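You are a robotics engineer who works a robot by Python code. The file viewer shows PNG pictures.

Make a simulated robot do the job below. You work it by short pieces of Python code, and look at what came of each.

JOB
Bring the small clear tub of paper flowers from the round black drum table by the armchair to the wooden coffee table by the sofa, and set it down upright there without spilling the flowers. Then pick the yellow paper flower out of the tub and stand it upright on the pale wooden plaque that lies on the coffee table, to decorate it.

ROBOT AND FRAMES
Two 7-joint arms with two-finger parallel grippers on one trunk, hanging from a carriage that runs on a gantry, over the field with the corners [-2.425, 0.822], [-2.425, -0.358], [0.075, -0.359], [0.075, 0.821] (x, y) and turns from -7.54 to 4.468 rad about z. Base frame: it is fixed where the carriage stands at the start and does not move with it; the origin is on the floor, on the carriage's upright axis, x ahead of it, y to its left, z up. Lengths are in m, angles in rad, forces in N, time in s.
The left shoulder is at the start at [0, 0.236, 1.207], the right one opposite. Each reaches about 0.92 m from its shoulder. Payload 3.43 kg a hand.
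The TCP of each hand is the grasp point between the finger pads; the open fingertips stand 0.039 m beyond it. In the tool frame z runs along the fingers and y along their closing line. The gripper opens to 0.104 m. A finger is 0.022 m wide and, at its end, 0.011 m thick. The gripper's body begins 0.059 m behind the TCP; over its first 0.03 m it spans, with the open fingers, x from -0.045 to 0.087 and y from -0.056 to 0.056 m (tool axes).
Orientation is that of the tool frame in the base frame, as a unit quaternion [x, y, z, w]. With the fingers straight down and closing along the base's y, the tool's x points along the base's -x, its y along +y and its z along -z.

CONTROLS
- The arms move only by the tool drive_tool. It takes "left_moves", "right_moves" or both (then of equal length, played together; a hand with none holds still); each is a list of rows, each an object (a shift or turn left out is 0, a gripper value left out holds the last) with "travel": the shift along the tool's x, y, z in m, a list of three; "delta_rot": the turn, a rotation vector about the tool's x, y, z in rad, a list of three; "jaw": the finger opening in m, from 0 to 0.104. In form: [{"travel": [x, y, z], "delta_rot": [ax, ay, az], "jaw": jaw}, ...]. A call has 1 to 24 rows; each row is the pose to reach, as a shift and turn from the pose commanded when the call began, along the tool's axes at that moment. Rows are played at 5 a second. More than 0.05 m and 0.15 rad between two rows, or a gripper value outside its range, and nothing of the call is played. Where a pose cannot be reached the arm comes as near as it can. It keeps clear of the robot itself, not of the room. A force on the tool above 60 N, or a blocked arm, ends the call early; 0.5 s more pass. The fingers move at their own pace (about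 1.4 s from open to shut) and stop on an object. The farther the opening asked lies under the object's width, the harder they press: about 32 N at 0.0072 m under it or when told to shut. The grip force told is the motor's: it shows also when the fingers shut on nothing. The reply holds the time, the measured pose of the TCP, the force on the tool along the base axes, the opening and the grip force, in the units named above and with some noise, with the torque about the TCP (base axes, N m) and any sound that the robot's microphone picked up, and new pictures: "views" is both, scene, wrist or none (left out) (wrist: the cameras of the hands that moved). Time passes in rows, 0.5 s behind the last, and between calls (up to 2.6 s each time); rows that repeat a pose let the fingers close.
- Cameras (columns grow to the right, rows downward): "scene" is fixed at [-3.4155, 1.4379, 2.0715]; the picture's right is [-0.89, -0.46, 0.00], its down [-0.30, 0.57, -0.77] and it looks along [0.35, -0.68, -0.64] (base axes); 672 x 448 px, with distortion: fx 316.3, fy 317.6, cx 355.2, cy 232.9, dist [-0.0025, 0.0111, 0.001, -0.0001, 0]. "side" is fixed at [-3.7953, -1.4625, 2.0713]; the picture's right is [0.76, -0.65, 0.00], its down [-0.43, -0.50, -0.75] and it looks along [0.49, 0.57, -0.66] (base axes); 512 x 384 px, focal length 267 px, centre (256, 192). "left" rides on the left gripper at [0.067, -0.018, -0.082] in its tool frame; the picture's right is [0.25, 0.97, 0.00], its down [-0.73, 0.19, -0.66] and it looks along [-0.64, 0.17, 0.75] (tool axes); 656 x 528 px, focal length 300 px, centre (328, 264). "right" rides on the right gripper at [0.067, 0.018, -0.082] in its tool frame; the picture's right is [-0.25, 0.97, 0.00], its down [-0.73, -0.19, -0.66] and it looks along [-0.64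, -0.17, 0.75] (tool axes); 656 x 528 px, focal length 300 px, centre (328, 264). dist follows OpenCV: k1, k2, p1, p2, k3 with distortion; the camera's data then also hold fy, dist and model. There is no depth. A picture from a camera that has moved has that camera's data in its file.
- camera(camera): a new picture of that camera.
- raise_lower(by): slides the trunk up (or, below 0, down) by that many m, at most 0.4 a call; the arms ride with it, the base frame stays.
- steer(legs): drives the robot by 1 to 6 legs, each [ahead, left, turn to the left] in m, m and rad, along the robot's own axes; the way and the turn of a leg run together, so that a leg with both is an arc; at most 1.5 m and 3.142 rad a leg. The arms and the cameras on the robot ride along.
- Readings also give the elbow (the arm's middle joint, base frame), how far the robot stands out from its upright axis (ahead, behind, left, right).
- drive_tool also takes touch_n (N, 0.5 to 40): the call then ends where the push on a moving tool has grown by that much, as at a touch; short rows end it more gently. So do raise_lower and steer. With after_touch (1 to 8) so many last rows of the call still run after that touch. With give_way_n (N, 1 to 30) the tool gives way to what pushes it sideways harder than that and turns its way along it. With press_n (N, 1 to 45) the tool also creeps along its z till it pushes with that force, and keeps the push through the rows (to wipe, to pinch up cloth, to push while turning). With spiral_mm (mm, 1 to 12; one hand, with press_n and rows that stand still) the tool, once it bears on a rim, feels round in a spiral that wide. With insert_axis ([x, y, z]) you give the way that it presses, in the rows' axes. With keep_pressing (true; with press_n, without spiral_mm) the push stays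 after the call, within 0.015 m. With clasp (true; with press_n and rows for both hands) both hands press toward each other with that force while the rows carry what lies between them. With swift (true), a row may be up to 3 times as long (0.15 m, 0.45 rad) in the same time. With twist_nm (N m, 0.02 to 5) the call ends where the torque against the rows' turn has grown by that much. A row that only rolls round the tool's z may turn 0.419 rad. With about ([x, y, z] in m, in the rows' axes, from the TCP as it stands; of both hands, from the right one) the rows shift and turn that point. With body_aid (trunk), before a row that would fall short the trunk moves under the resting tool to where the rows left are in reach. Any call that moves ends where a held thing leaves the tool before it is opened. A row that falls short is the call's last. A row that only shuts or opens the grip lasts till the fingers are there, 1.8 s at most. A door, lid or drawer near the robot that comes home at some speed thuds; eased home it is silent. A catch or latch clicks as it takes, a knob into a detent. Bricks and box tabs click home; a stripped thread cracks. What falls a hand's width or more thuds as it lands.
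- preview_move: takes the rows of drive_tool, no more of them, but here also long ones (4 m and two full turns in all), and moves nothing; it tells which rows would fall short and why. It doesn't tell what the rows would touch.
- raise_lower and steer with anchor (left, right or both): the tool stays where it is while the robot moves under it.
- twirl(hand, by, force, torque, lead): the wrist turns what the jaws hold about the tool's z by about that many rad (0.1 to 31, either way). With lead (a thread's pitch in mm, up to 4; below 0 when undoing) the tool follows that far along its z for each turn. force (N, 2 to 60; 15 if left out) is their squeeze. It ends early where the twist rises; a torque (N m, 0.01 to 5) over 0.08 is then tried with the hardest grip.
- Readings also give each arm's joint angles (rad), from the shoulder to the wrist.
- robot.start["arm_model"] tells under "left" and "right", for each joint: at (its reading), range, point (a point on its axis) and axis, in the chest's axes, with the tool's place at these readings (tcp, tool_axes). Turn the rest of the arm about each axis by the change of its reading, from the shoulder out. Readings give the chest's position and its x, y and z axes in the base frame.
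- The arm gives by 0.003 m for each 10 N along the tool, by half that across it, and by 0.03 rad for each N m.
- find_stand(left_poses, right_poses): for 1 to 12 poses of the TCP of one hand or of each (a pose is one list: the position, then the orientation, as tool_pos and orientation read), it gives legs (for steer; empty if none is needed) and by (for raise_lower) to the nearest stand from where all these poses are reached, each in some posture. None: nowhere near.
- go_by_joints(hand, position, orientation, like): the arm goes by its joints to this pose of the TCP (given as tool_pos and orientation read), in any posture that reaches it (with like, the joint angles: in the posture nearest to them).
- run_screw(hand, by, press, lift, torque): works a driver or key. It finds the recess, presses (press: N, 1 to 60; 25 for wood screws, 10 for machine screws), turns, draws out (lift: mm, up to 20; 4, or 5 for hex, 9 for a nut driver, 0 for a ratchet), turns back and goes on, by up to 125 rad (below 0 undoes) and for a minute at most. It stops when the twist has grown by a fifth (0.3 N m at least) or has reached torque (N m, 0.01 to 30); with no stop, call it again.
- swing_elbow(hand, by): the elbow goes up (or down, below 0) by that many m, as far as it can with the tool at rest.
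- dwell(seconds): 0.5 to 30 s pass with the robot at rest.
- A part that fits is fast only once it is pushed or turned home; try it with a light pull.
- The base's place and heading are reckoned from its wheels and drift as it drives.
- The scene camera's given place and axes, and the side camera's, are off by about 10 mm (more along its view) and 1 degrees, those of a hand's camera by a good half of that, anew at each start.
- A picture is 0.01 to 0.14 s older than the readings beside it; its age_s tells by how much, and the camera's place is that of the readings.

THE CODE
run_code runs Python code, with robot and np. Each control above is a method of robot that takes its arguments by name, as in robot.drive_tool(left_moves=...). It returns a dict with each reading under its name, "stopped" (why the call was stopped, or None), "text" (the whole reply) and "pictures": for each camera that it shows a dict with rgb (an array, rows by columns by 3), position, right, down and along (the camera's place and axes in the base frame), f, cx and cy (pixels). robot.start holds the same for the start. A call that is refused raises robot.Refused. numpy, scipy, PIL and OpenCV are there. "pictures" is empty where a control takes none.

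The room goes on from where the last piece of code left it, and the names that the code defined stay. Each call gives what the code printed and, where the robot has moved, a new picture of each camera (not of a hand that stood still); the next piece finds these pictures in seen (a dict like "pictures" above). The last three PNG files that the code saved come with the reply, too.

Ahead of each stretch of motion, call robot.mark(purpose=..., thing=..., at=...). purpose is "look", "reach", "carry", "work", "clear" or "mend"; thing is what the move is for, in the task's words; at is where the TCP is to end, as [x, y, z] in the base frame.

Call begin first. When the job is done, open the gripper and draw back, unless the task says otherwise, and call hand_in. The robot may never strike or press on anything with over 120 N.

Request:
begin()

```text
The code runs in /workdir/runs/start0.
time_s: 0.0
left_tool_pos: [0.3285, -0.0169, 0.8561]
left_orientation: [0.001, 1.0, 0.0, 0.0]
left_contact_force: [-0.3, -0.6, 0.3]
left_moment: [-0.01, 0.0, -0.03]
left_opening: 0.104
left_grip_force: 0.0
left_joint angles: [-0.653, -0.557, 1.276, 1.215, 0.991, -2.508, 1.644]
left_elbow: [0.0425, 0.2054, 0.9739]
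right_tool_pos: [0.2914, -0.2762, 0.7511]
right_orientation: [0.001, 1.0, 0.0, 0.001]
right_contact_force: [-0.1, -0.3, 0.2]
right_moment: [0.01, 0.03, 0.01]
right_opening: 0.1042
right_grip_force: 0.0
right_joint angles: [0.141, -0.922, 0.972, 1.665, 0.731, -2.124, 0.59]
right_elbow: [-0.0814, -0.2263, 0.9489]
trunk travel left (down, up): [-0.3, 0.34]
robot x, y, heading: [0.0035, -0.0002, 0.003]
stands out: [0.384, 0.207, 0.374, 0.343]
chest position: [0.0006, -0.0001, 1.2075]
chest axes: [[1.0, 0.0, 0.0], [0.0, 1.0, 0.0], [0.0, 0.0, 1.0]]
at 0 s; pictures: scene, right, left, side
```

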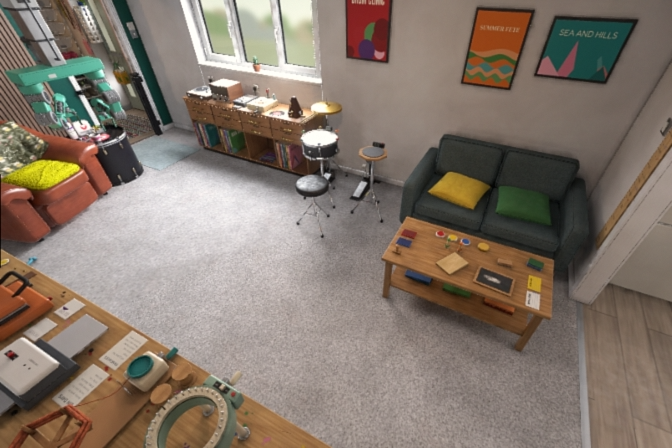

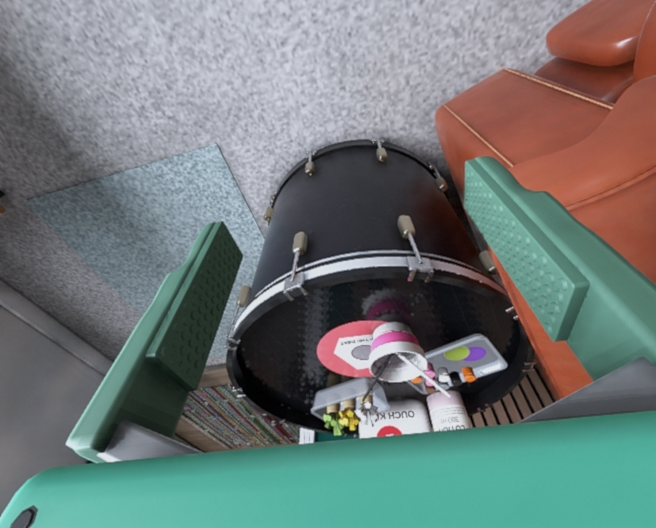

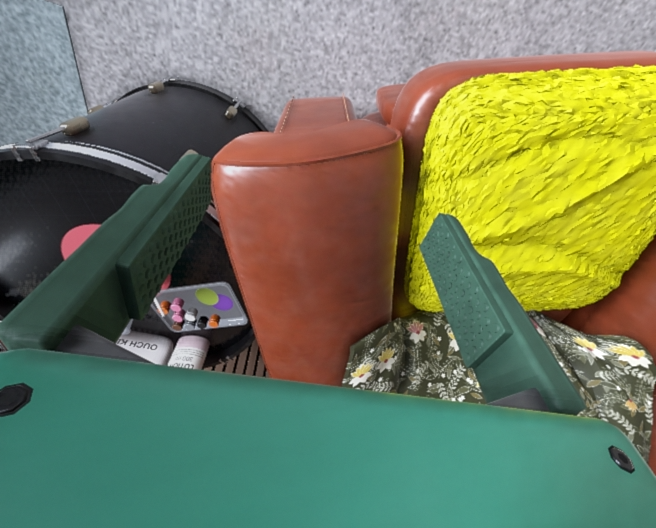

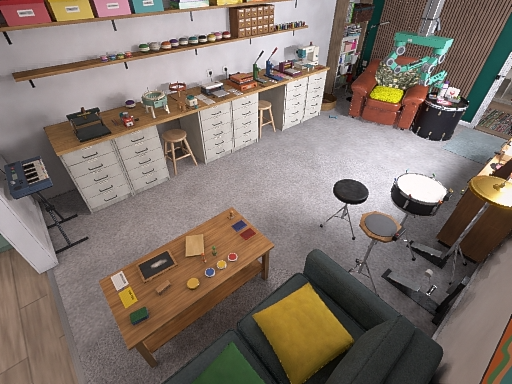

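```python
from PIL import Image
import cv2, json
S=robot.start
print(S.keys())
print(S['arm_model'])
P=S['pictures']
for k,v in P.items():
    print(k,{a:(b if a!='rgb' else b.shape) for a,b in v.items()})
def crop(p,box,s,name):
    im=Image.fromarray(p['rgb'] if isinstance(p,dict) else p).crop(box)
    im=im.resize((int(im.width*s),int(im.height*s)),Image.BICUBIC); im.save(name)
crop(P['right'],(280,290,540,460),4,'a.png')
crop(P['scene'],(370,200,570,350),5,'b.png')
crop(P['side'],(90,190,290,370),5,'c.png')
```

```text
dict_keys(['stopped', 'text', 'time_s', 'left_tool_pos', 'left_orientation', 'left_contact_force', 'left_moment', 'left_opening', 'left_grip_force', 'left_joint angles', 'left_elbow', 'right_tool_pos', 'right_orientation', 'right_contact_force', 'right_moment', 'right_opening', 'right_grip_force', 'right_joint angles', 'right_elbow', 'trunk travel left (down, up)', 'robot x, y, heading', 'stands out', 'chest position', 'chest axes', 'pictures', 'arm_model'])
{'left': {'at': [-0.6531, -0.55693, 1.27618, 1.21405, 0.99117, -2.50874, 1.64445], 'range': [[-1.8675, 1.8675], [-1.15192, 2.16421], [-0.45379, 1.65806], [0.03491, 2.56563], [-2.86234, 2.86234], [-2.86234, 2.86234], [-3.00197, 3.00197]], 'point': [[0.0, 0.2359, 0.1028], [0.0, 0.2359, 0.0], [-0.0679, 0.2879, -0.1372], [0.0391, 0.206, -0.2342], [0.1392, 0.1294, -0.2265], [0.3294, -0.0161, -0.1357], [0.3294, -0.0161, -0.2057]], 'axis': [[0.0, 0.0, 1.0], [-0.6077, -0.7942, 0.0], [-0.6077, -0.7942, 0.0], [-0.6077, -0.7942, 0.0], [-0.7426, 0.5682, -0.3546], [-0.8636, 0.0637, 0.5001], [-0.0001, 0.0001, 1.0]], 'slides': [False, False, False, False, False, False, False], 'tcp': [0.3294, -0.0161, -0.3502], 'tool_axes': [[-1.0, 0.0, -0.0001], [0.0, 1.0, -0.0001], [0.0001, -0.0001, -1.0]]}, 'right': {'at': [0.14067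, -0.92136, 0.97232, 1.6647, 0.73094, -2.12441, 0.58992], 'range': [[-1.8675, 1.8675], [-1.15192, 2.16421], [-0.45379, 1.65806], [0.03491, 2.56563], [-2.86234, 2.86234], [-2.86234, 2.86234], [-3.00197, 3.00197]], 'point': [[0.0, -0.2359, 0.1028], [0.0, -0.2359, 0.0], [-0.1275, -0.2178, -0.0978], [-0.0822, -0.2243, -0.2573], [0.0412, -0.2417, -0.2771], [0.2921, -0.2773, -0.2401], [0.2921, -0.2773, -0.3101]], 'axis': [[0.0, 0.0, -1.0], [-0.1403, -0.9901, 0.0], [-0.1403, -0.9901, 0.0], [-0.1403, -0.9901, 0.0], [0.9797, -0.1388, 0.1443], [0.4822, -0.7195, -0.4998], [0.0002, -0.0004, -1.0]], 'slides': [False, False, False, False, False, False, False], 'tcp': [0.2921, -0.2774, -0.4546], 'tool_axes': [[-1.0, -0.0005, -0.0002], [-0.0005, 1.0, -0.0004], [0.0002, -0.0004, -1.0]]}}
scene {'position': array([-3.4155,  1.4379,  2.0715]), 'right': array([-0.8868, -0.4622,  0.    ]), 'down': array([-0.2968,  0.5695, -0.7665]), 'along': array([ 0.3543, -0.6797, -0.6422]), 'f': 316.3, 'cx': 355.2, 'cy': 232.9, 'fy': 317.6, 'dist': array([-0.0025,  0.0111,  0.001 , -0.0001,  0.    ]), 'model': 'radial', 'age_s': 0.042, 'rgb': (448, 672, 3)}
right {'position': array([ 0.2249, -0.2586,  0.8348]), 'right': array([ 0.2537,  0.9673, -0.0015]), 'down': array([ 0.7291, -0.1903,  0.6574]), 'along': array([ 0.6356, -0.1679, -0.7535]), 'f': 300.4, 'cx': 328.0, 'cy': 264.0, 'age_s': 0.041, 'rgb': (528, 656, 3)}
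left {'position': array([ 0.2622, -0.033 ,  0.9383]), 'right': array([-0.2522,  0.9677, -0.    ]), 'down': array([0.7294, 0.1901, 0.6572]), 'along': array([ 0.6359,  0.1657, -0.7538]), 'f': 300.4, 'cx': 328.0, 'cy': 264.0, 'age_s': 0.04, 'rgb': (528, 656, 3)}
side {'position': array([-3.7953, -1.4625,  2.0713]), 'right': array([ 0.7582, -0.652 ,  0.    ]), 'down': array([-0.4297, -0.4997, -0.7521]), 'along': array([ 0.4904,  0.5702, -0.6591]), 'f': 267.2, 'cx': 256.0, 'cy': 192.0, 'age_s': 0.044, 'rgb': (384, 512, 3)}
at 0 s; pictures: a.png, b.png, c.png
```

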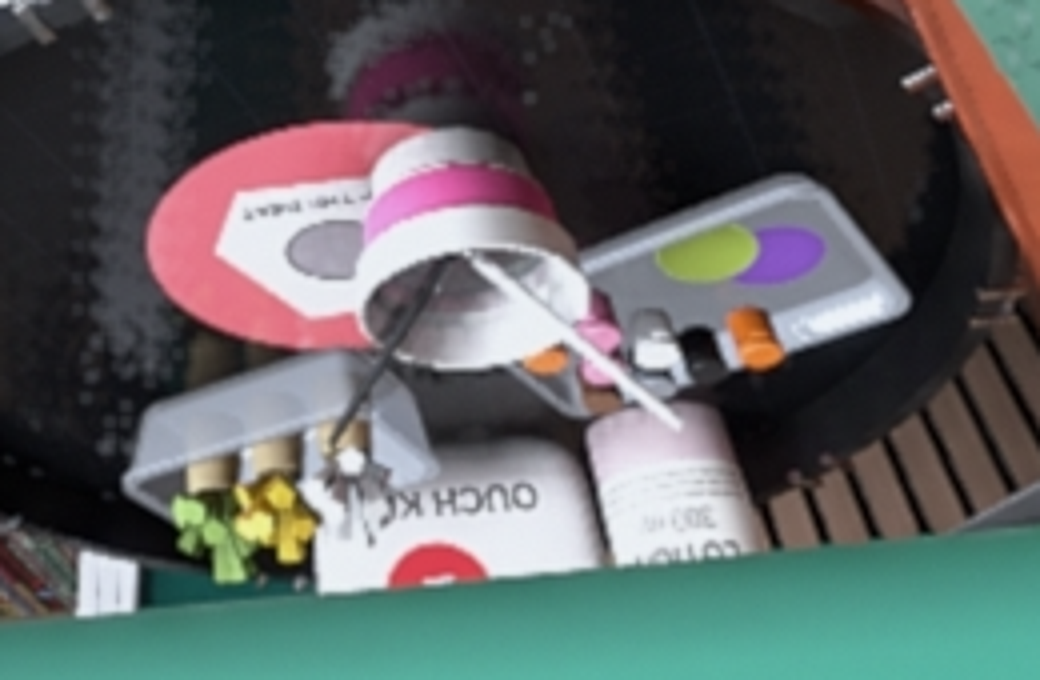

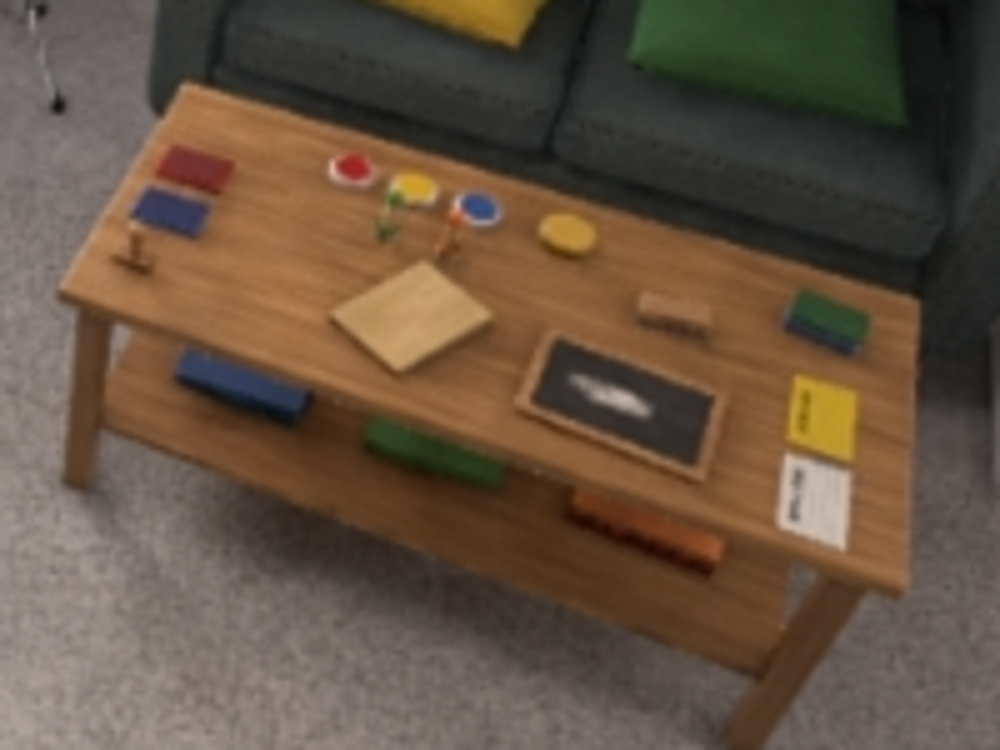

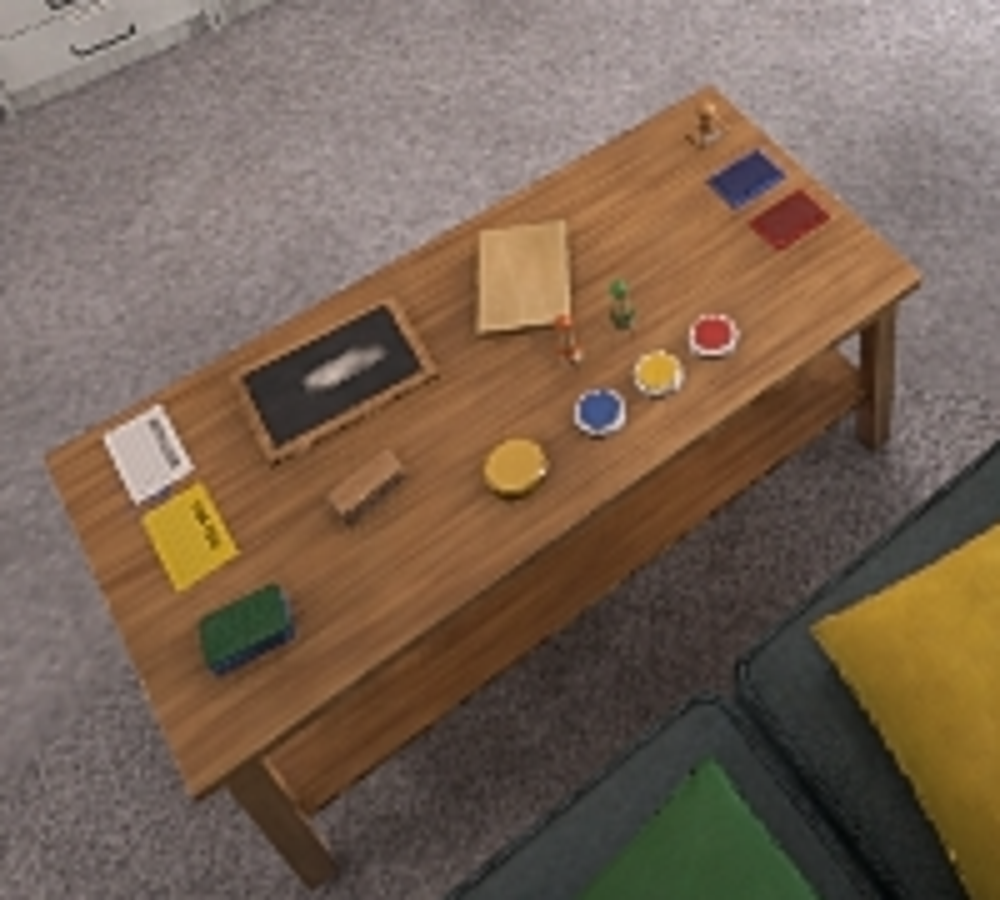

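```python
from scipy.spatial.transform import Rotation as Rot
np.set_printoptions(precision=4,suppress=True)
def ray(p,uv):
    u,v=uv
    fy=p.get('fy',p['f'])
    if 'dist' in p and p['dist'] is not None:
        K=np.array([[p['f'],0,p['cx']],[0,fy,p['cy']],[0,0,1]])
        x,y=cv2.undistortPoints(np.array([[[u,v]]],float),K,np.array(p['dist'],float))[0,0]
    else: x,y=(u-p['cx'])/p['f'],(v-p['cy'])/fy
    d=np.array(p['right'])*x+np.array(p['down'])*y+np.array(p['along'])
    return np.array(p['position']),d/np.linalg.norm(d)
def onz(p,uv,z):
    o,d=ray(p,uv); return o+d*(z-o[2])/d[2]
def proj(p,X):
    r=np.array(X)-p['position']; x,y,z=r@p['right'],r@p['down'],r@p['along']
    return np.array([p['cx']+p['f']*x/z,p['cy']+p.get('fy',p['f'])*y/z])
def tri(*obs):
    A=np.zeros((3,3));b=np.zeros(3);R=[]
    for p,uv in obs:
        o,d=ray(p,uv);M=np.eye(3)-np.outer(d,d);A+=M;b+=M@o;R.append((o,M))
    X=np.linalg.solve(A,b)
    return X,[round(float(np.linalg.norm(M@(X-o))),4) for o,M in R]
def cp(box0,s):
    return lambda x,y:(box0[0]+x/s-0.5,box0[1]+y/s-0.5)
b=cp((370,200),5);c=cp((90,190),5)
pts={'tab_front_near':(b(60,291),c(712,87)),'tab_back_near':(b(187,84),c(920,272)),'tab_back_far':(b(918,298),c(191,793)),'tab_front_far':(b(907,585),c(46,458)),
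'pl1':(b(331,317),c(566,221)),'pl2':(b(426,260),c(572,322)),'pl3':(b(493,316),c(478,331)),'pl4':(b(399,369),c(479,230)),
'red':(b(352,167),c(713,333)),'yel':(b(413,187),c(658,371)),'blue':(b(477,207),c(599,410)),'green_top':(b(394,197),c(619,290)),'green_base':(b(385,232),c(623,319)),'orange_top':(b(455,217),c(564,324)),'orange_base':(b(446,252),c(571,354)),
'bluepad':(b(171,211),c(746,178)),'redpad':(b(196,168),c(789,219)),'stamp':(b(134,262),c(706,135))}
for k,(u,v) in pts.items(): print(k,*tri((P['scene'],u),(P['side'],v)))
crop(P['scene'],(0,40,180,220),5,'a.png')
crop(P['side'],(350,10,500,160),6,'b.png')
crop(P['left'],(30,200,290,400),4,'c.png')
```

```text
tab_front_near [-2.8569 -0.0838  0.4717] [0.0265, 0.0265]
tab_back_near [-2.8576 -0.6092  0.4842] [0.033, 0.033]
tab_back_far [-3.9455 -0.6217  0.4989] [0.0283, 0.0283]
tab_front_far [-3.9474 -0.0972  0.4866] [0.0209, 0.0209]
pl1 [-3.2172 -0.1957  0.4932] [0.0239, 0.0239]
pl2 [-3.3093 -0.3646  0.4995] [0.0267, 0.0267]
pl3 [-3.4193 -0.2946  0.5021] [0.026, 0.026]
pl4 [-3.3284 -0.1343  0.503 ] [0.0251, 0.0251]
red [-3.1633 -0.5095  0.5027] [0.033, 0.033]
yel [-3.2579 -0.5103  0.5012] [0.0326, 0.0326]
blue [-3.3538 -0.5105  0.5021] [0.0318, 0.0318]
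green_top [-3.2442 -0.4025  0.56  ] [0.0306, 0.0306]
green_base [-3.2446 -0.4017  0.4925] [0.0312, 0.0312]
orange_top [-3.3329 -0.4022  0.5597] [0.0306, 0.0306]
orange_base [-3.3336 -0.4038  0.4913] [0.03, 0.03]
bluepad [-2.9455 -0.2987  0.4889] [0.03, 0.03]
redpad [-2.9458 -0.4084  0.4899] [0.0314, 0.0314]
stamp [-2.9349 -0.177   0.4825] [0.0294, 0.0294]
at 0 s; pictures: a.png, b.png, c.png
```

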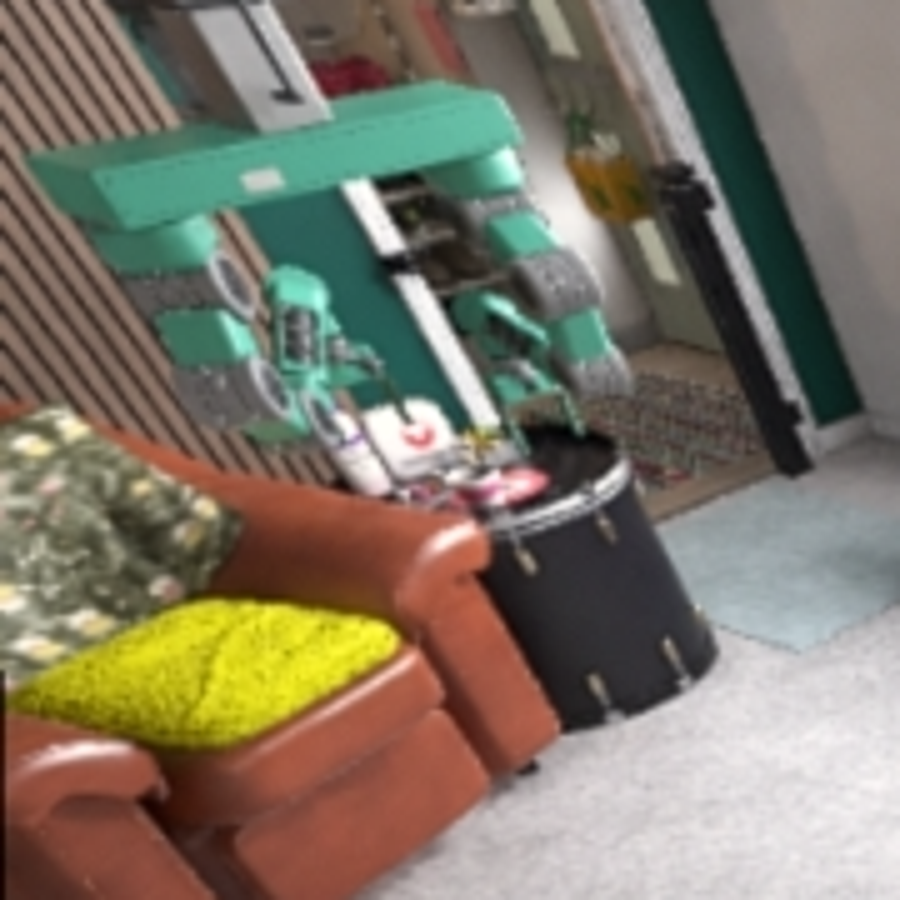

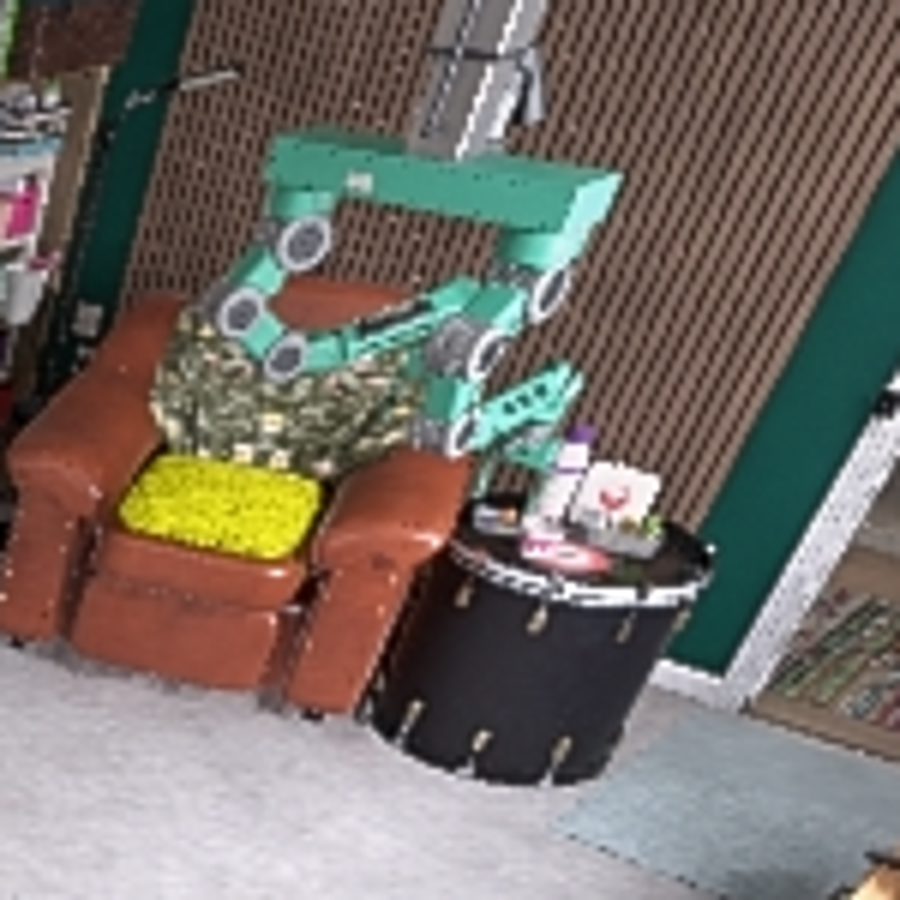

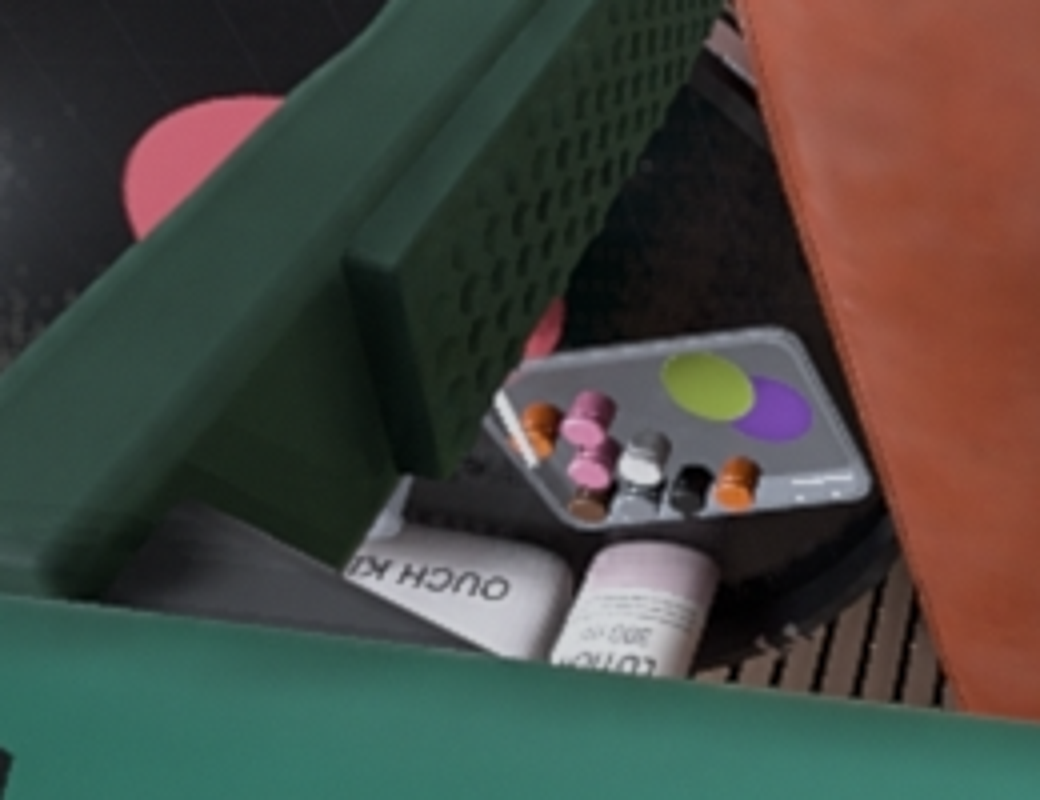

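```python
r=cp((280,290),4); l=cp((30,200),4)
pp={'greendisc':(r(706,253),l(708,386)),'purple':(r(780,255),l(768,410)),'orange bead top':(r(762,353),l(735,494)),'white bead':(r(658,352),l(641,466)),'O':(r(524,497),l(492,588)),'300':(r(696,518),l(636,636)),'straw':(r(677,422),l(535,460)),'traycorner':(r(905,303),l(866,490))}
for k,(u,v) in pp.items(): print(k,*tri((P['right'],u),(P['left'],v)))
for z in (0.49,0.52,0.55,0.58):
    print(z)
    for k,u in {'tub bot near-left':r(150,408),'tub bot near-right':r(352,352),'tub rim near-left':r(125,478),'tub rim far right':r(438,470),'rim near right':r(370,375),'yellow':r(275,520),'green':r(215,535),'white':r(350,480),'cup c':r(472,305),'blackstraw':r(335,440)}.items():
        print('  ',k,onz(P['right'],u,z))
```

```text
greendisc [ 0.7503 -0.1558  0.5285] [0.0005, 0.0005]
purple [ 0.7549 -0.125   0.5326] [0.0013, 0.0013]
orange bead top [ 0.8055 -0.1364  0.5505] [0.0001, 0.0001]
white bead [ 0.7964 -0.183   0.5487] [0.0003, 0.0003]
O [ 0.8972 -0.2571  0.5674] [0.0007, 0.0007]
300 [ 0.8918 -0.1764  0.5875] [0.0002, 0.0002]
straw [ 0.7014 -0.1962  0.6235] [0.0003, 0.0003]
traycorner [ 0.7949 -0.0714  0.5418] [0.0014, 0.0014]
0.49
   tub bot near-left [ 0.905  -0.4651  0.49  ]
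   tub bot near-right [ 0.8693 -0.3354  0.49  ]
   tub rim near-left [ 0.9942 -0.5079  0.49  ]
   tub rim far right [ 1.0337 -0.3071  0.49  ]
   rim near right [ 0.8982 -0.3298  0.49  ]
   yellow [ 1.0843 -0.4265  0.49  ]
   green [ 1.0988 -0.473   0.49  ]
   white [ 1.0342 -0.3651  0.49  ]
   cup c [ 0.8359 -0.2642  0.49  ]
   blackstraw [ 0.9748 -0.3644  0.49  ]
0.52
   tub bot near-left [ 0.8458 -0.4471  0.52  ]
   tub bot near-right [ 0.8133 -0.3288  0.52  ]
   tub rim near-left [ 0.9272 -0.4862  0.52  ]
   tub rim far right [ 0.9634 -0.3029  0.52  ]
   rim near right [ 0.8396 -0.3236  0.52  ]
   yellow [ 1.0095 -0.4118  0.52  ]
   green [ 1.0228 -0.4544  0.52  ]
   white [ 0.9638 -0.3559  0.52  ]
   cup c [ 0.7827 -0.2637  0.52  ]
   blackstraw [ 0.9096 -0.3552  0.52  ]
0.55
   tub bot near-left [ 0.7866 -0.4291  0.55  ]
   tub bot near-right [ 0.7572 -0.3221  0.55  ]
   tub rim near-left [ 0.8603 -0.4645  0.55  ]
   tub rim far right [ 0.893  -0.2987  0.55  ]
   rim near right [ 0.781  -0.3174  0.55  ]
   yellow [ 0.9347 -0.3972  0.55  ]
   green [ 0.9467 -0.4357  0.55  ]
   white [ 0.8934 -0.3466  0.55  ]
   cup c [ 0.7296 -0.2632  0.55  ]
   blackstraw [ 0.8443 -0.346   0.55  ]
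0.58
   tub bot near-left [ 0.7275 -0.4112  0.58  ]
   tub bot near-right [ 0.7011 -0.3154  0.58  ]
   tub rim near-left [ 0.7934 -0.4428  0.58  ]
   tub rim far right [ 0.8226 -0.2945  0.58  ]
   rim near right [ 0.7224 -0.3112  0.58  ]
   yellow [ 0.86   -0.3826  0.58  ]
   green [ 0.8707 -0.4171  0.58  ]
   white [ 0.823  -0.3373  0.58  ]
   cup c [ 0.6764 -0.2627  0.58  ]
   blackstraw [ 0.7791 -0.3368  0.58  ]
at 0 s; pictures: none, as the robot has not moved
```

```python
def snap(cam,n=1):
    ims=[]
    for i in range(n):
        p=robot.camera(camera=cam)['pictures'][cam]; ims.append(p['rgb'].astype(float))
    p=dict(p); p['rgb']=np.clip(np.mean(ims,0),0,255).astype(np.uint8); return p
R0=snap('right',4); SD0=snap('side',6); SC0=snap('scene',6)
crop(R0,(300,340,430,450),8,'a.png')
crop(SD0,(420,70,480,125),16,'b.png')
crop(SC0,(60,105,130,160),14,'c.png')
```

```text
at 0 s; pictures: a.png, b.png, c.png
```

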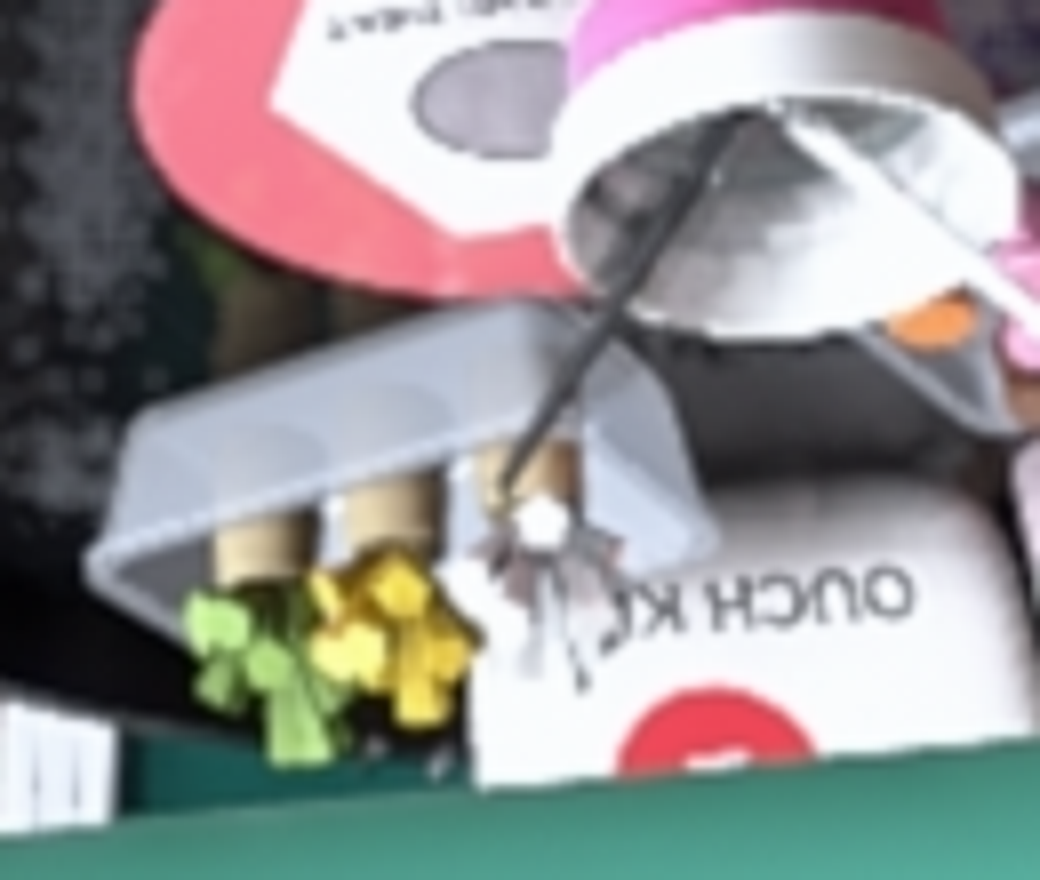

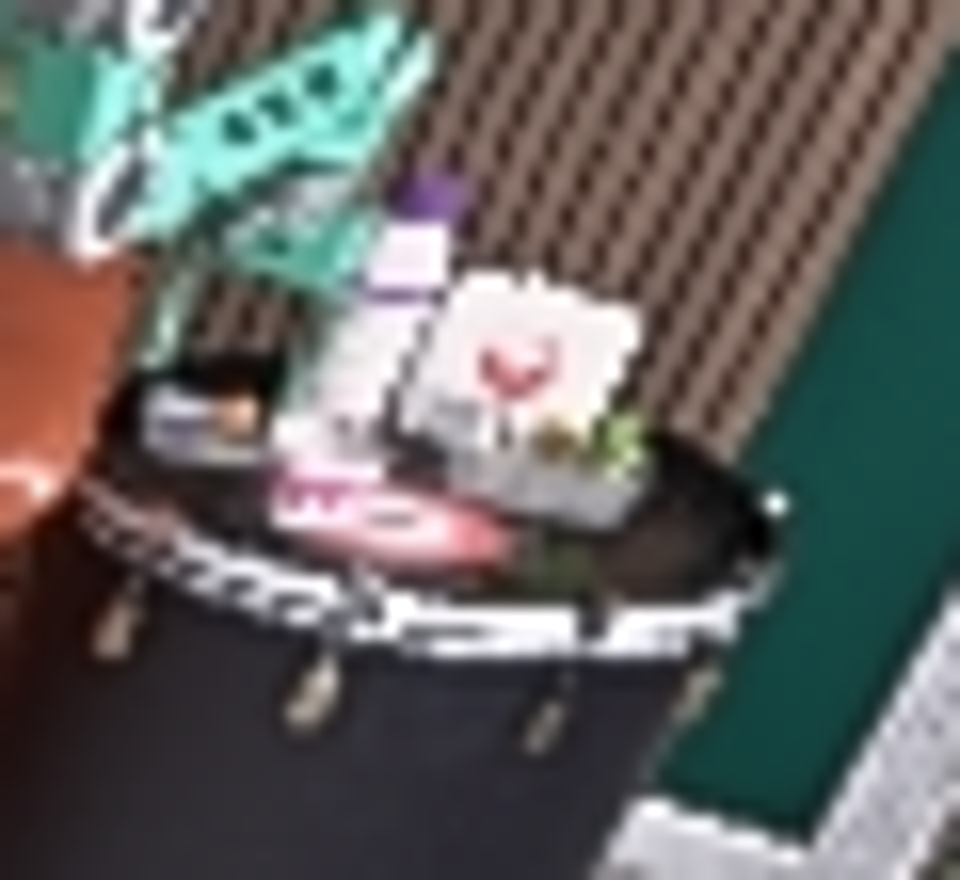

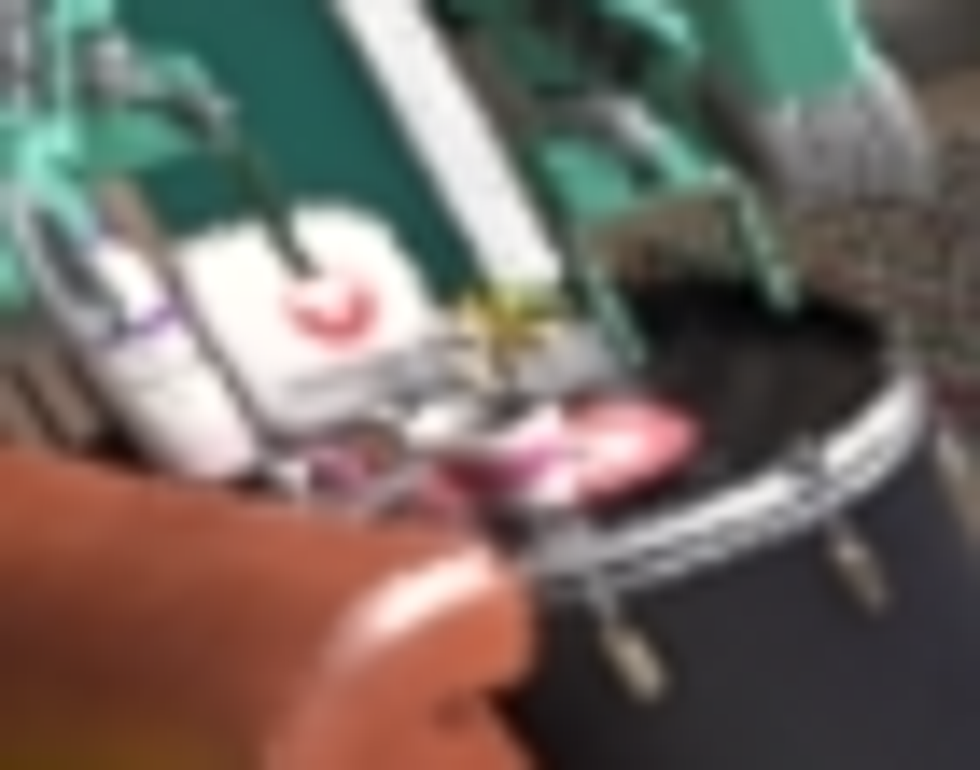

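```python
from scipy.optimize import least_squares
AM=S['arm_model']
def fk(hand,q,full=False):
    m=AM[hand]; R=np.eye(3); t=np.zeros(3); pts=[]
    for i in range(7):
        a=np.array(m['axis'][i]);a=a/np.linalg.norm(a);p=np.array(m['point'][i])
        pts.append(R@p+t)
        Ri=Rot.from_rotvec(a*(q[i]-m['at'][i])).as_matrix()
        t=R@(p-Ri@p)+t; R=R@Ri
    Rt=R@np.array(m['tool_axes']).T; pt=R@np.array(m['tcp'])+t
    return (pt,Rt,pts) if full else (pt,Rt)
def Rz(a): return Rot.from_euler('z',a).as_matrix()
RD=np.diag([-1.,1,-1])
def ori(yaw,tilt=0.):  # yaw 0: camera side toward -x; tilt>0: fingers point toward the camera's view side
    return Rz(yaw)@Rot.from_euler('y',-tilt).as_matrix()@RD
def ik(hand,stand,pos,R,q0,w=0.01):
    x,y,th,zc=stand
    p=Rz(-th)@(np.array(pos)-[x,y,zc]); Rr=Rz(-th)@R
    rg=np.array(AM[hand]['range'])
    def f(q):
        a,b=fk(hand,q)
        return np.r_[(a-p),0.3*Rot.from_matrix(b@Rr.T).as_rotvec(),w*0.1*(q-q0)]
    s=least_squares(f,np.clip(q0,rg[:,0]+.06,rg[:,1]-.06),bounds=(rg[:,0]+.05,rg[:,1]-.05))
    return s.x,np.linalg.norm(s.fun[:3]),np.linalg.norm(s.fun[3:6])/0.3
qR=np.array(S['right_joint angles']); qL=np.array(S['left_joint angles'])
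print(ori(0,0.3))
for st in [(0,0,0,1.207),(0.07,-0.15,0,1.1),(0.07,-0.15,0.4,1.1),(0.07,-0.15,0.4,1.0),(0.07,-0.15,0.7,1.0),(0.07,-0.15,0.7,1.1),(0.07,-0.15,0.0,0.95)]:
    for z in (0.575,0.72):
        q,e,er=ik('right',st,[0.85,-0.39,z],ori(1.85),qR)
        print(st,z,q.round(2),round(e,3),round(er,3))
for z in (0.575,):
    qq=Rot.from_matrix(ori(1.85)).as_quat()
    print(robot.find_stand(right_poses=[[0.85,-0.39,0.575,*qq],[0.85,-0.39,0.72,*qq]]))
```

```text
[[-0.9553  0.      0.2955]
 [ 0.      1.      0.    ]
 [-0.2955  0.     -0.9553]]
(0, 0, 0, 1.207) 0.575 [ 0.18  1.08 -0.23  0.33  0.27 -1.   -1.76] 0.198 0.323
(0, 0, 0, 1.207) 0.72 [ 0.18  1.23 -0.23  0.33  0.34 -1.24 -1.69] 0.146 0.283
(0.07, -0.15, 0, 1.1) 0.575 [ 0.01  1.17 -0.23  0.33  0.35 -1.27 -1.5 ] 0.097 0.192
(0.07, -0.15, 0, 1.1) 0.72 [ 0.01  1.35 -0.23  0.33  0.46 -1.56 -1.4 ] 0.063 0.14
(0.07, -0.15, 0.4, 1.1) 0.575 [ 0.43  1.14 -0.23  0.33  0.39 -1.38 -1.49] 0.035 0.073
(0.07, -0.15, 0.4, 1.1) 0.72 [ 0.43  1.32 -0.21  0.33  0.53 -1.73 -1.35] 0.001 0.003
(0.07, -0.15, 0.4, 1.0) 0.575 [ 0.43  1.27 -0.23  0.33  0.48 -1.61 -1.4 ] 0.009 0.021
(0.07, -0.15, 0.4, 1.0) 0.72 [ 0.43  1.12  0.1   0.51  0.75 -2.15 -1.14] 0.0 0.0
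(0.07, -0.15, 0.7, 1.0) 0.575 [ 0.79  0.67  0.28  0.68  0.65 -1.98 -1.29] 0.0 0.0
(0.07, -0.15, 0.7, 1.0) 0.72 [ 0.79  0.68  0.46  0.78  0.97 -2.48 -0.97] 0.0 0.0
(0.07, -0.15, 0.7, 1.1) 0.575 [ 0.79  0.95 -0.08  0.41  0.45 -1.53 -1.5 ] 0.0 0.0
(0.07, -0.15, 0.7, 1.1) 0.72 [ 0.79  0.64  0.35  0.73  0.74 -2.14 -1.21] 0.0 0.0
(0.07, -0.15, 0.0, 0.95) 0.575 [ 0.01  1.36 -0.23  0.33  0.46 -1.57 -1.39] 0.062 0.138
(0.07, -0.15, 0.0, 0.95) 0.72 [ 0.01  1.55 -0.23  0.33  0.59 -1.86 -1.27] 0.049 0.116
{'stopped': None, 'text': 'legs: [[0.0749, -0.2999, 0.0], [0.0, 0.0, 1.047]]\nby: -0.3', 'legs': [[0.0749, -0.2999, 0.0], [0.0, 0.0, 1.047]], 'by': -0.3, 'pictures': {}}
at 0 s; pictures: scene, side
```

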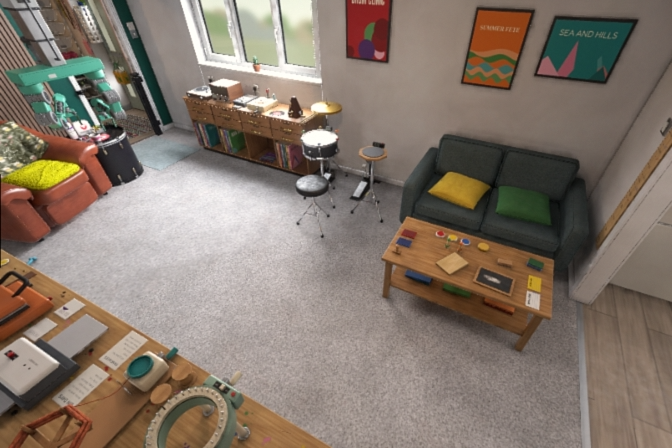

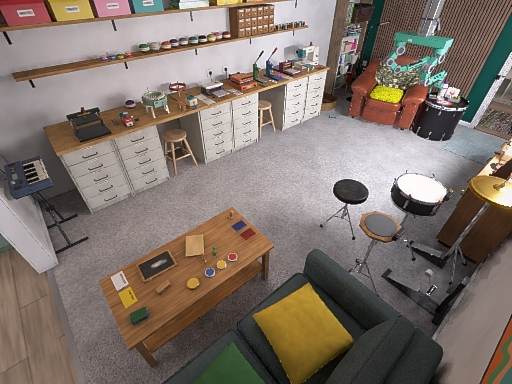

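```python
crop(SC0,(270,90,470,260),5,'a.png')
crop(SD0,(280,160,512,340),4.5,'b.png')
crop(SD0,(340,30,480,150),7,'c.png')
a=cp((0,40),5);bb=cp((350,10),6)
for k,(u,v) in {'armrest top front':(a(445,530),bb(392,520)),'kit red':(a(417,437),bb(613,497)),'mat corner':(a(800,650),bb(555,828)),'other armrest':(a(85,748),bb(65,465)),'cushion':(a(215,670),bb(220,500)),'pink disc':(a(515,484),bb(566,555))}.items():
    print(k,*tri((SC0,u),(SD0,v)))
print('mat corner by hand cams',tri((P['right'],(217,145)),(P['left'],(70,5))), onz(P['right'],(217,145),0.0))
print('pink disc',onz(P['right'],r(335,248),0.526))
print(tri((P['right'],(502,68)),(P['left'],(291,99))))
```

```text
armrest top front [ 0.4926 -0.0514  0.5945] [0.0449, 0.0449]
kit red [ 1.1038 -0.332   0.5809] [0.0454, 0.0454]
mat corner [ 0.5584 -0.6705 -0.0052] [0.0505, 0.0505]
other armrest [0.249  0.6982 0.5643] [0.03, 0.03]
cushion [0.557  0.402  0.4847] [0.0337, 0.0337]
pink disc [ 0.8303 -0.3572  0.5125] [0.0454, 0.0454]
mat corner by hand cams (array([ 0.4266, -0.6246,  0.0026]), [0.0065, 0.0065]) [ 0.4333 -0.6293  0.    ]
pink disc [ 0.707  -0.3189  0.526 ]
(array([ 0.3682, -0.0604,  0.3844]), [0.0257, 0.0257])
at 0 s; pictures: a.png, b.png, c.png
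```

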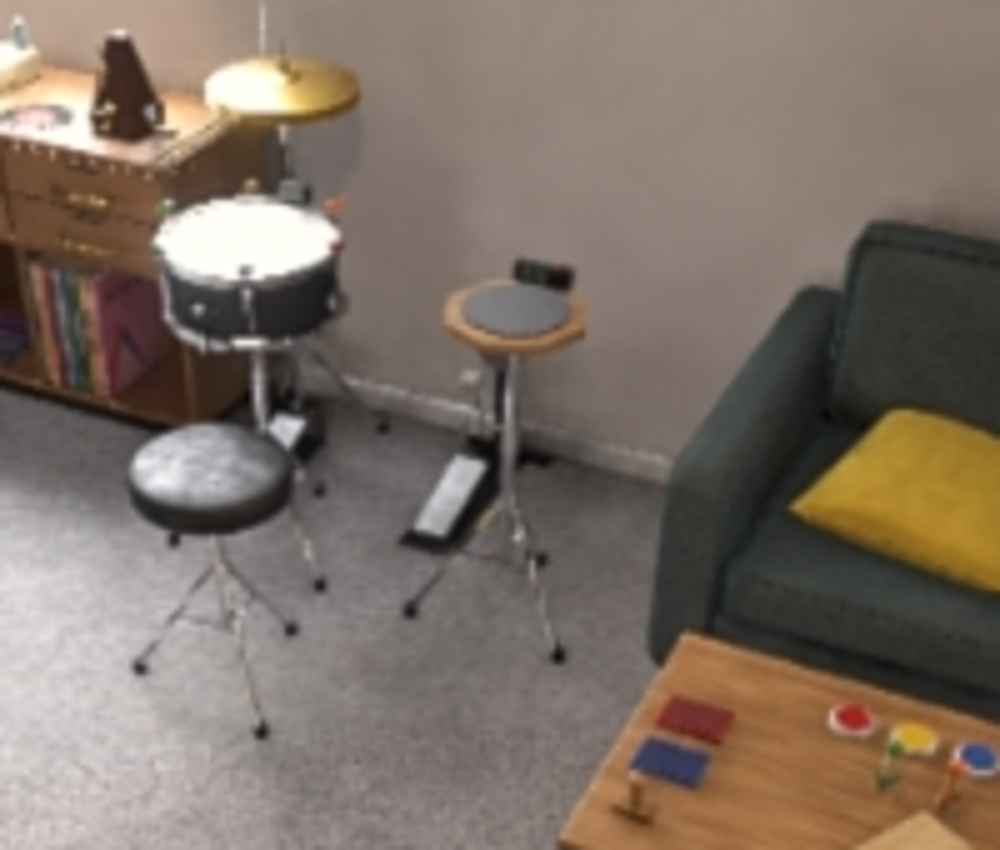

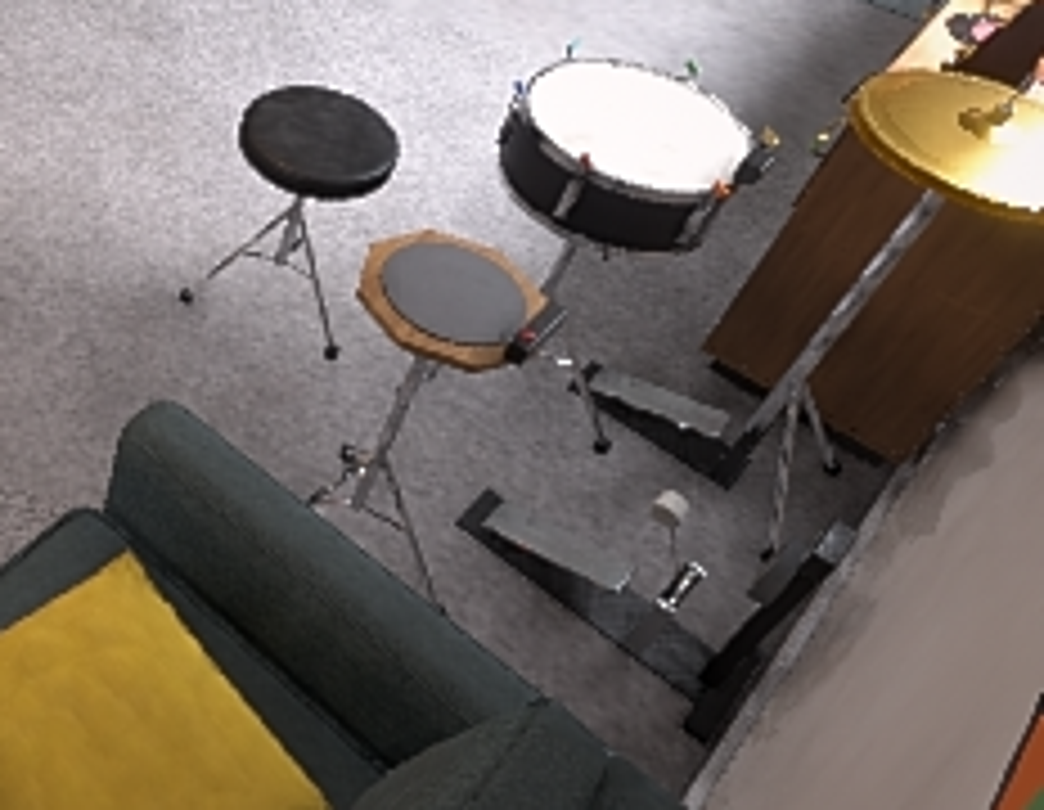

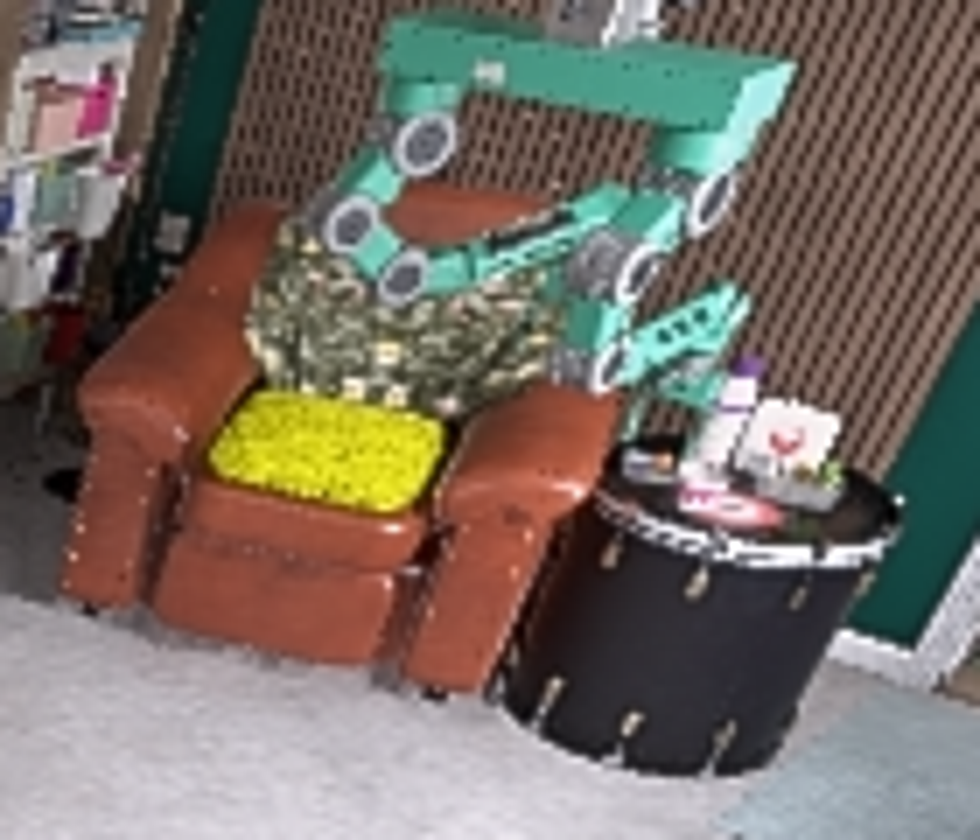

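```python
a2=cp((270,90),5); b2=cp((280,160),4.5); c2=cp((340,30),7)
pts2=dict(pts)
pts2.update({'pad':(a2(515,308),b2(455,292)),'snare':(a2(250,237),b2(637,126)),'hihat':(a2(284,72),b2(988,120)),'stool':(a2(212,462),b2(320,130)),'stoolfoot1':(a2(261,731),b2(186,296)),'stoolfoot2':(a2(291,629),b2(331,353)),'redlug':(a2(337,246),b2(585,162)),'orangelug':(a2(335,205),b2(722,189)),'greenlug':(a2(167,207),b2(691,68)),'padled':(a2(566,272),b2(528,337)),
'label':(a(263,180),c2(488,71)),'mat':(a(800,650),bb(555,828)),'pink':(a(515,484),bb(566,555)),'kit':(a(417,437),bb(613,497)),'sofaarm':(a2(690,465),b2(160,420)),'armrest':(a(445,530),bb(392,520))})
known={'mat':([0.43,-0.627,0.003],0.015),'pink':([0.707,-0.319,0.526],0.015)}
keys=list(pts2)
def adj(p,x):
    q=dict(p);R=Rot.from_rotvec(x[3:]).as_matrix();q['position']=p['position']+x[:3]
    for k in('right','down','along'):q[k]=R@p[k]
    return q
X0=np.array([tri((SC0,pts2[k][0]),(SD0,pts2[k][1]))[0] for k in keys])
def und(p,uv):
    o,d=ray(p,uv);return proj(p,o+d)
obs=[(und(SC0,pts2[k][0]),und(SD0,pts2[k][1])) for k in keys]
flat=['tab_front_near','tab_back_near','tab_back_far','tab_front_far']
def f(x):
    A=adj(SC0,x[:6]);B=adj(SD0,x[6:12]);X=x[12:].reshape(-1,3);res=[x[:3]/.01,x[3:6]/.015,x[6:9]/.01,x[9:12]/.015]
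    for i,k in enumerate(keys):
        s=3 if k in('sofaarm','armrest','stool') else 0.6
        res+= [(proj(A,X[i])-obs[i][0])/s,(proj(B,X[i])-obs[i][1])/s]
        if k in known: res.append((X[i]-known[k][0])/known[k][1])
        if k.startswith('stoolfoot'): res.append([(X[i,2]-0.012)/.005])
        if k=='label': res.append([X[i,1]/.01])
    zz=np.array([X[keys.index(k),2] for k in flat]);res.append((zz-zz.mean())/.004)
    return np.concatenate(res)
s=least_squares(f,np.r_[np.zeros(12),X0.ravel()],loss='soft_l1')
print(s.cost,s.x[:12])
XS=dict(zip(keys,s.x[12:].reshape(-1,3)))
for k in keys: print(k,XS[k])
dSC,dSD=s.x[:6],s.x[6:12]
```

```text
16.661069560190935 [-0.0043  0.0031  0.0024  0.0179  0.0097 -0.016   0.006  -0.0016 -0.0052
  0.0053 -0.0024  0.0068]
tab_front_near [-2.8777 -0.0605  0.4584]
tab_back_near [-2.8791 -0.5881  0.4605]
tab_back_far [-3.9733 -0.5904  0.4601]
tab_front_far [-3.9714 -0.061   0.4602]
pl1 [-3.2371 -0.1683  0.473 ]
pl2 [-3.3295 -0.3372  0.4754]
pl3 [-3.4395 -0.2655  0.478 ]
pl4 [-3.3479 -0.1056  0.4827]
red [-3.1838 -0.485   0.4776]
yel [-3.2785 -0.4847  0.4748]
blue [-3.3746 -0.4837  0.4745]
green_top [-3.2642 -0.3768  0.5364]
green_base [-3.2647 -0.3754  0.4681]
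orange_top [-3.3531 -0.3753  0.5351]
orange_base [-3.354  -0.3764  0.4659]
bluepad [-2.9658 -0.2756  0.4697]
redpad [-2.9665 -0.3857  0.4691]
stamp [-2.9548 -0.1536  0.4651]
pad [-2.343  -1.0718  0.7026]
snare [-1.7647 -1.0747  0.7209]
hihat [-1.6234 -1.4649  0.9025]
stool [-1.9493 -0.6102  0.5144]
stoolfoot1 [-2.0891 -0.4838  0.0127]
stoolfoot2 [-1.9771 -0.7928  0.0116]
redlug [-1.965  -1.0699  0.7475]
orangelug [-1.8616 -1.2438  0.7456]
greenlug [-1.5722 -1.0713  0.7491]
padled [-2.3866 -1.196   0.7396]
label [-0.0829  0.0903  1.3516]
mat [ 0.4355 -0.6474  0.0107]
pink [ 0.6978 -0.3484  0.5222]
kit [ 0.9498 -0.3262  0.5927]
sofaarm [-2.7748 -0.887   0.5784]
armrest [ 0.3762 -0.0494  0.6059]
at 0 s; pictures: none, as the robot has not moved
```

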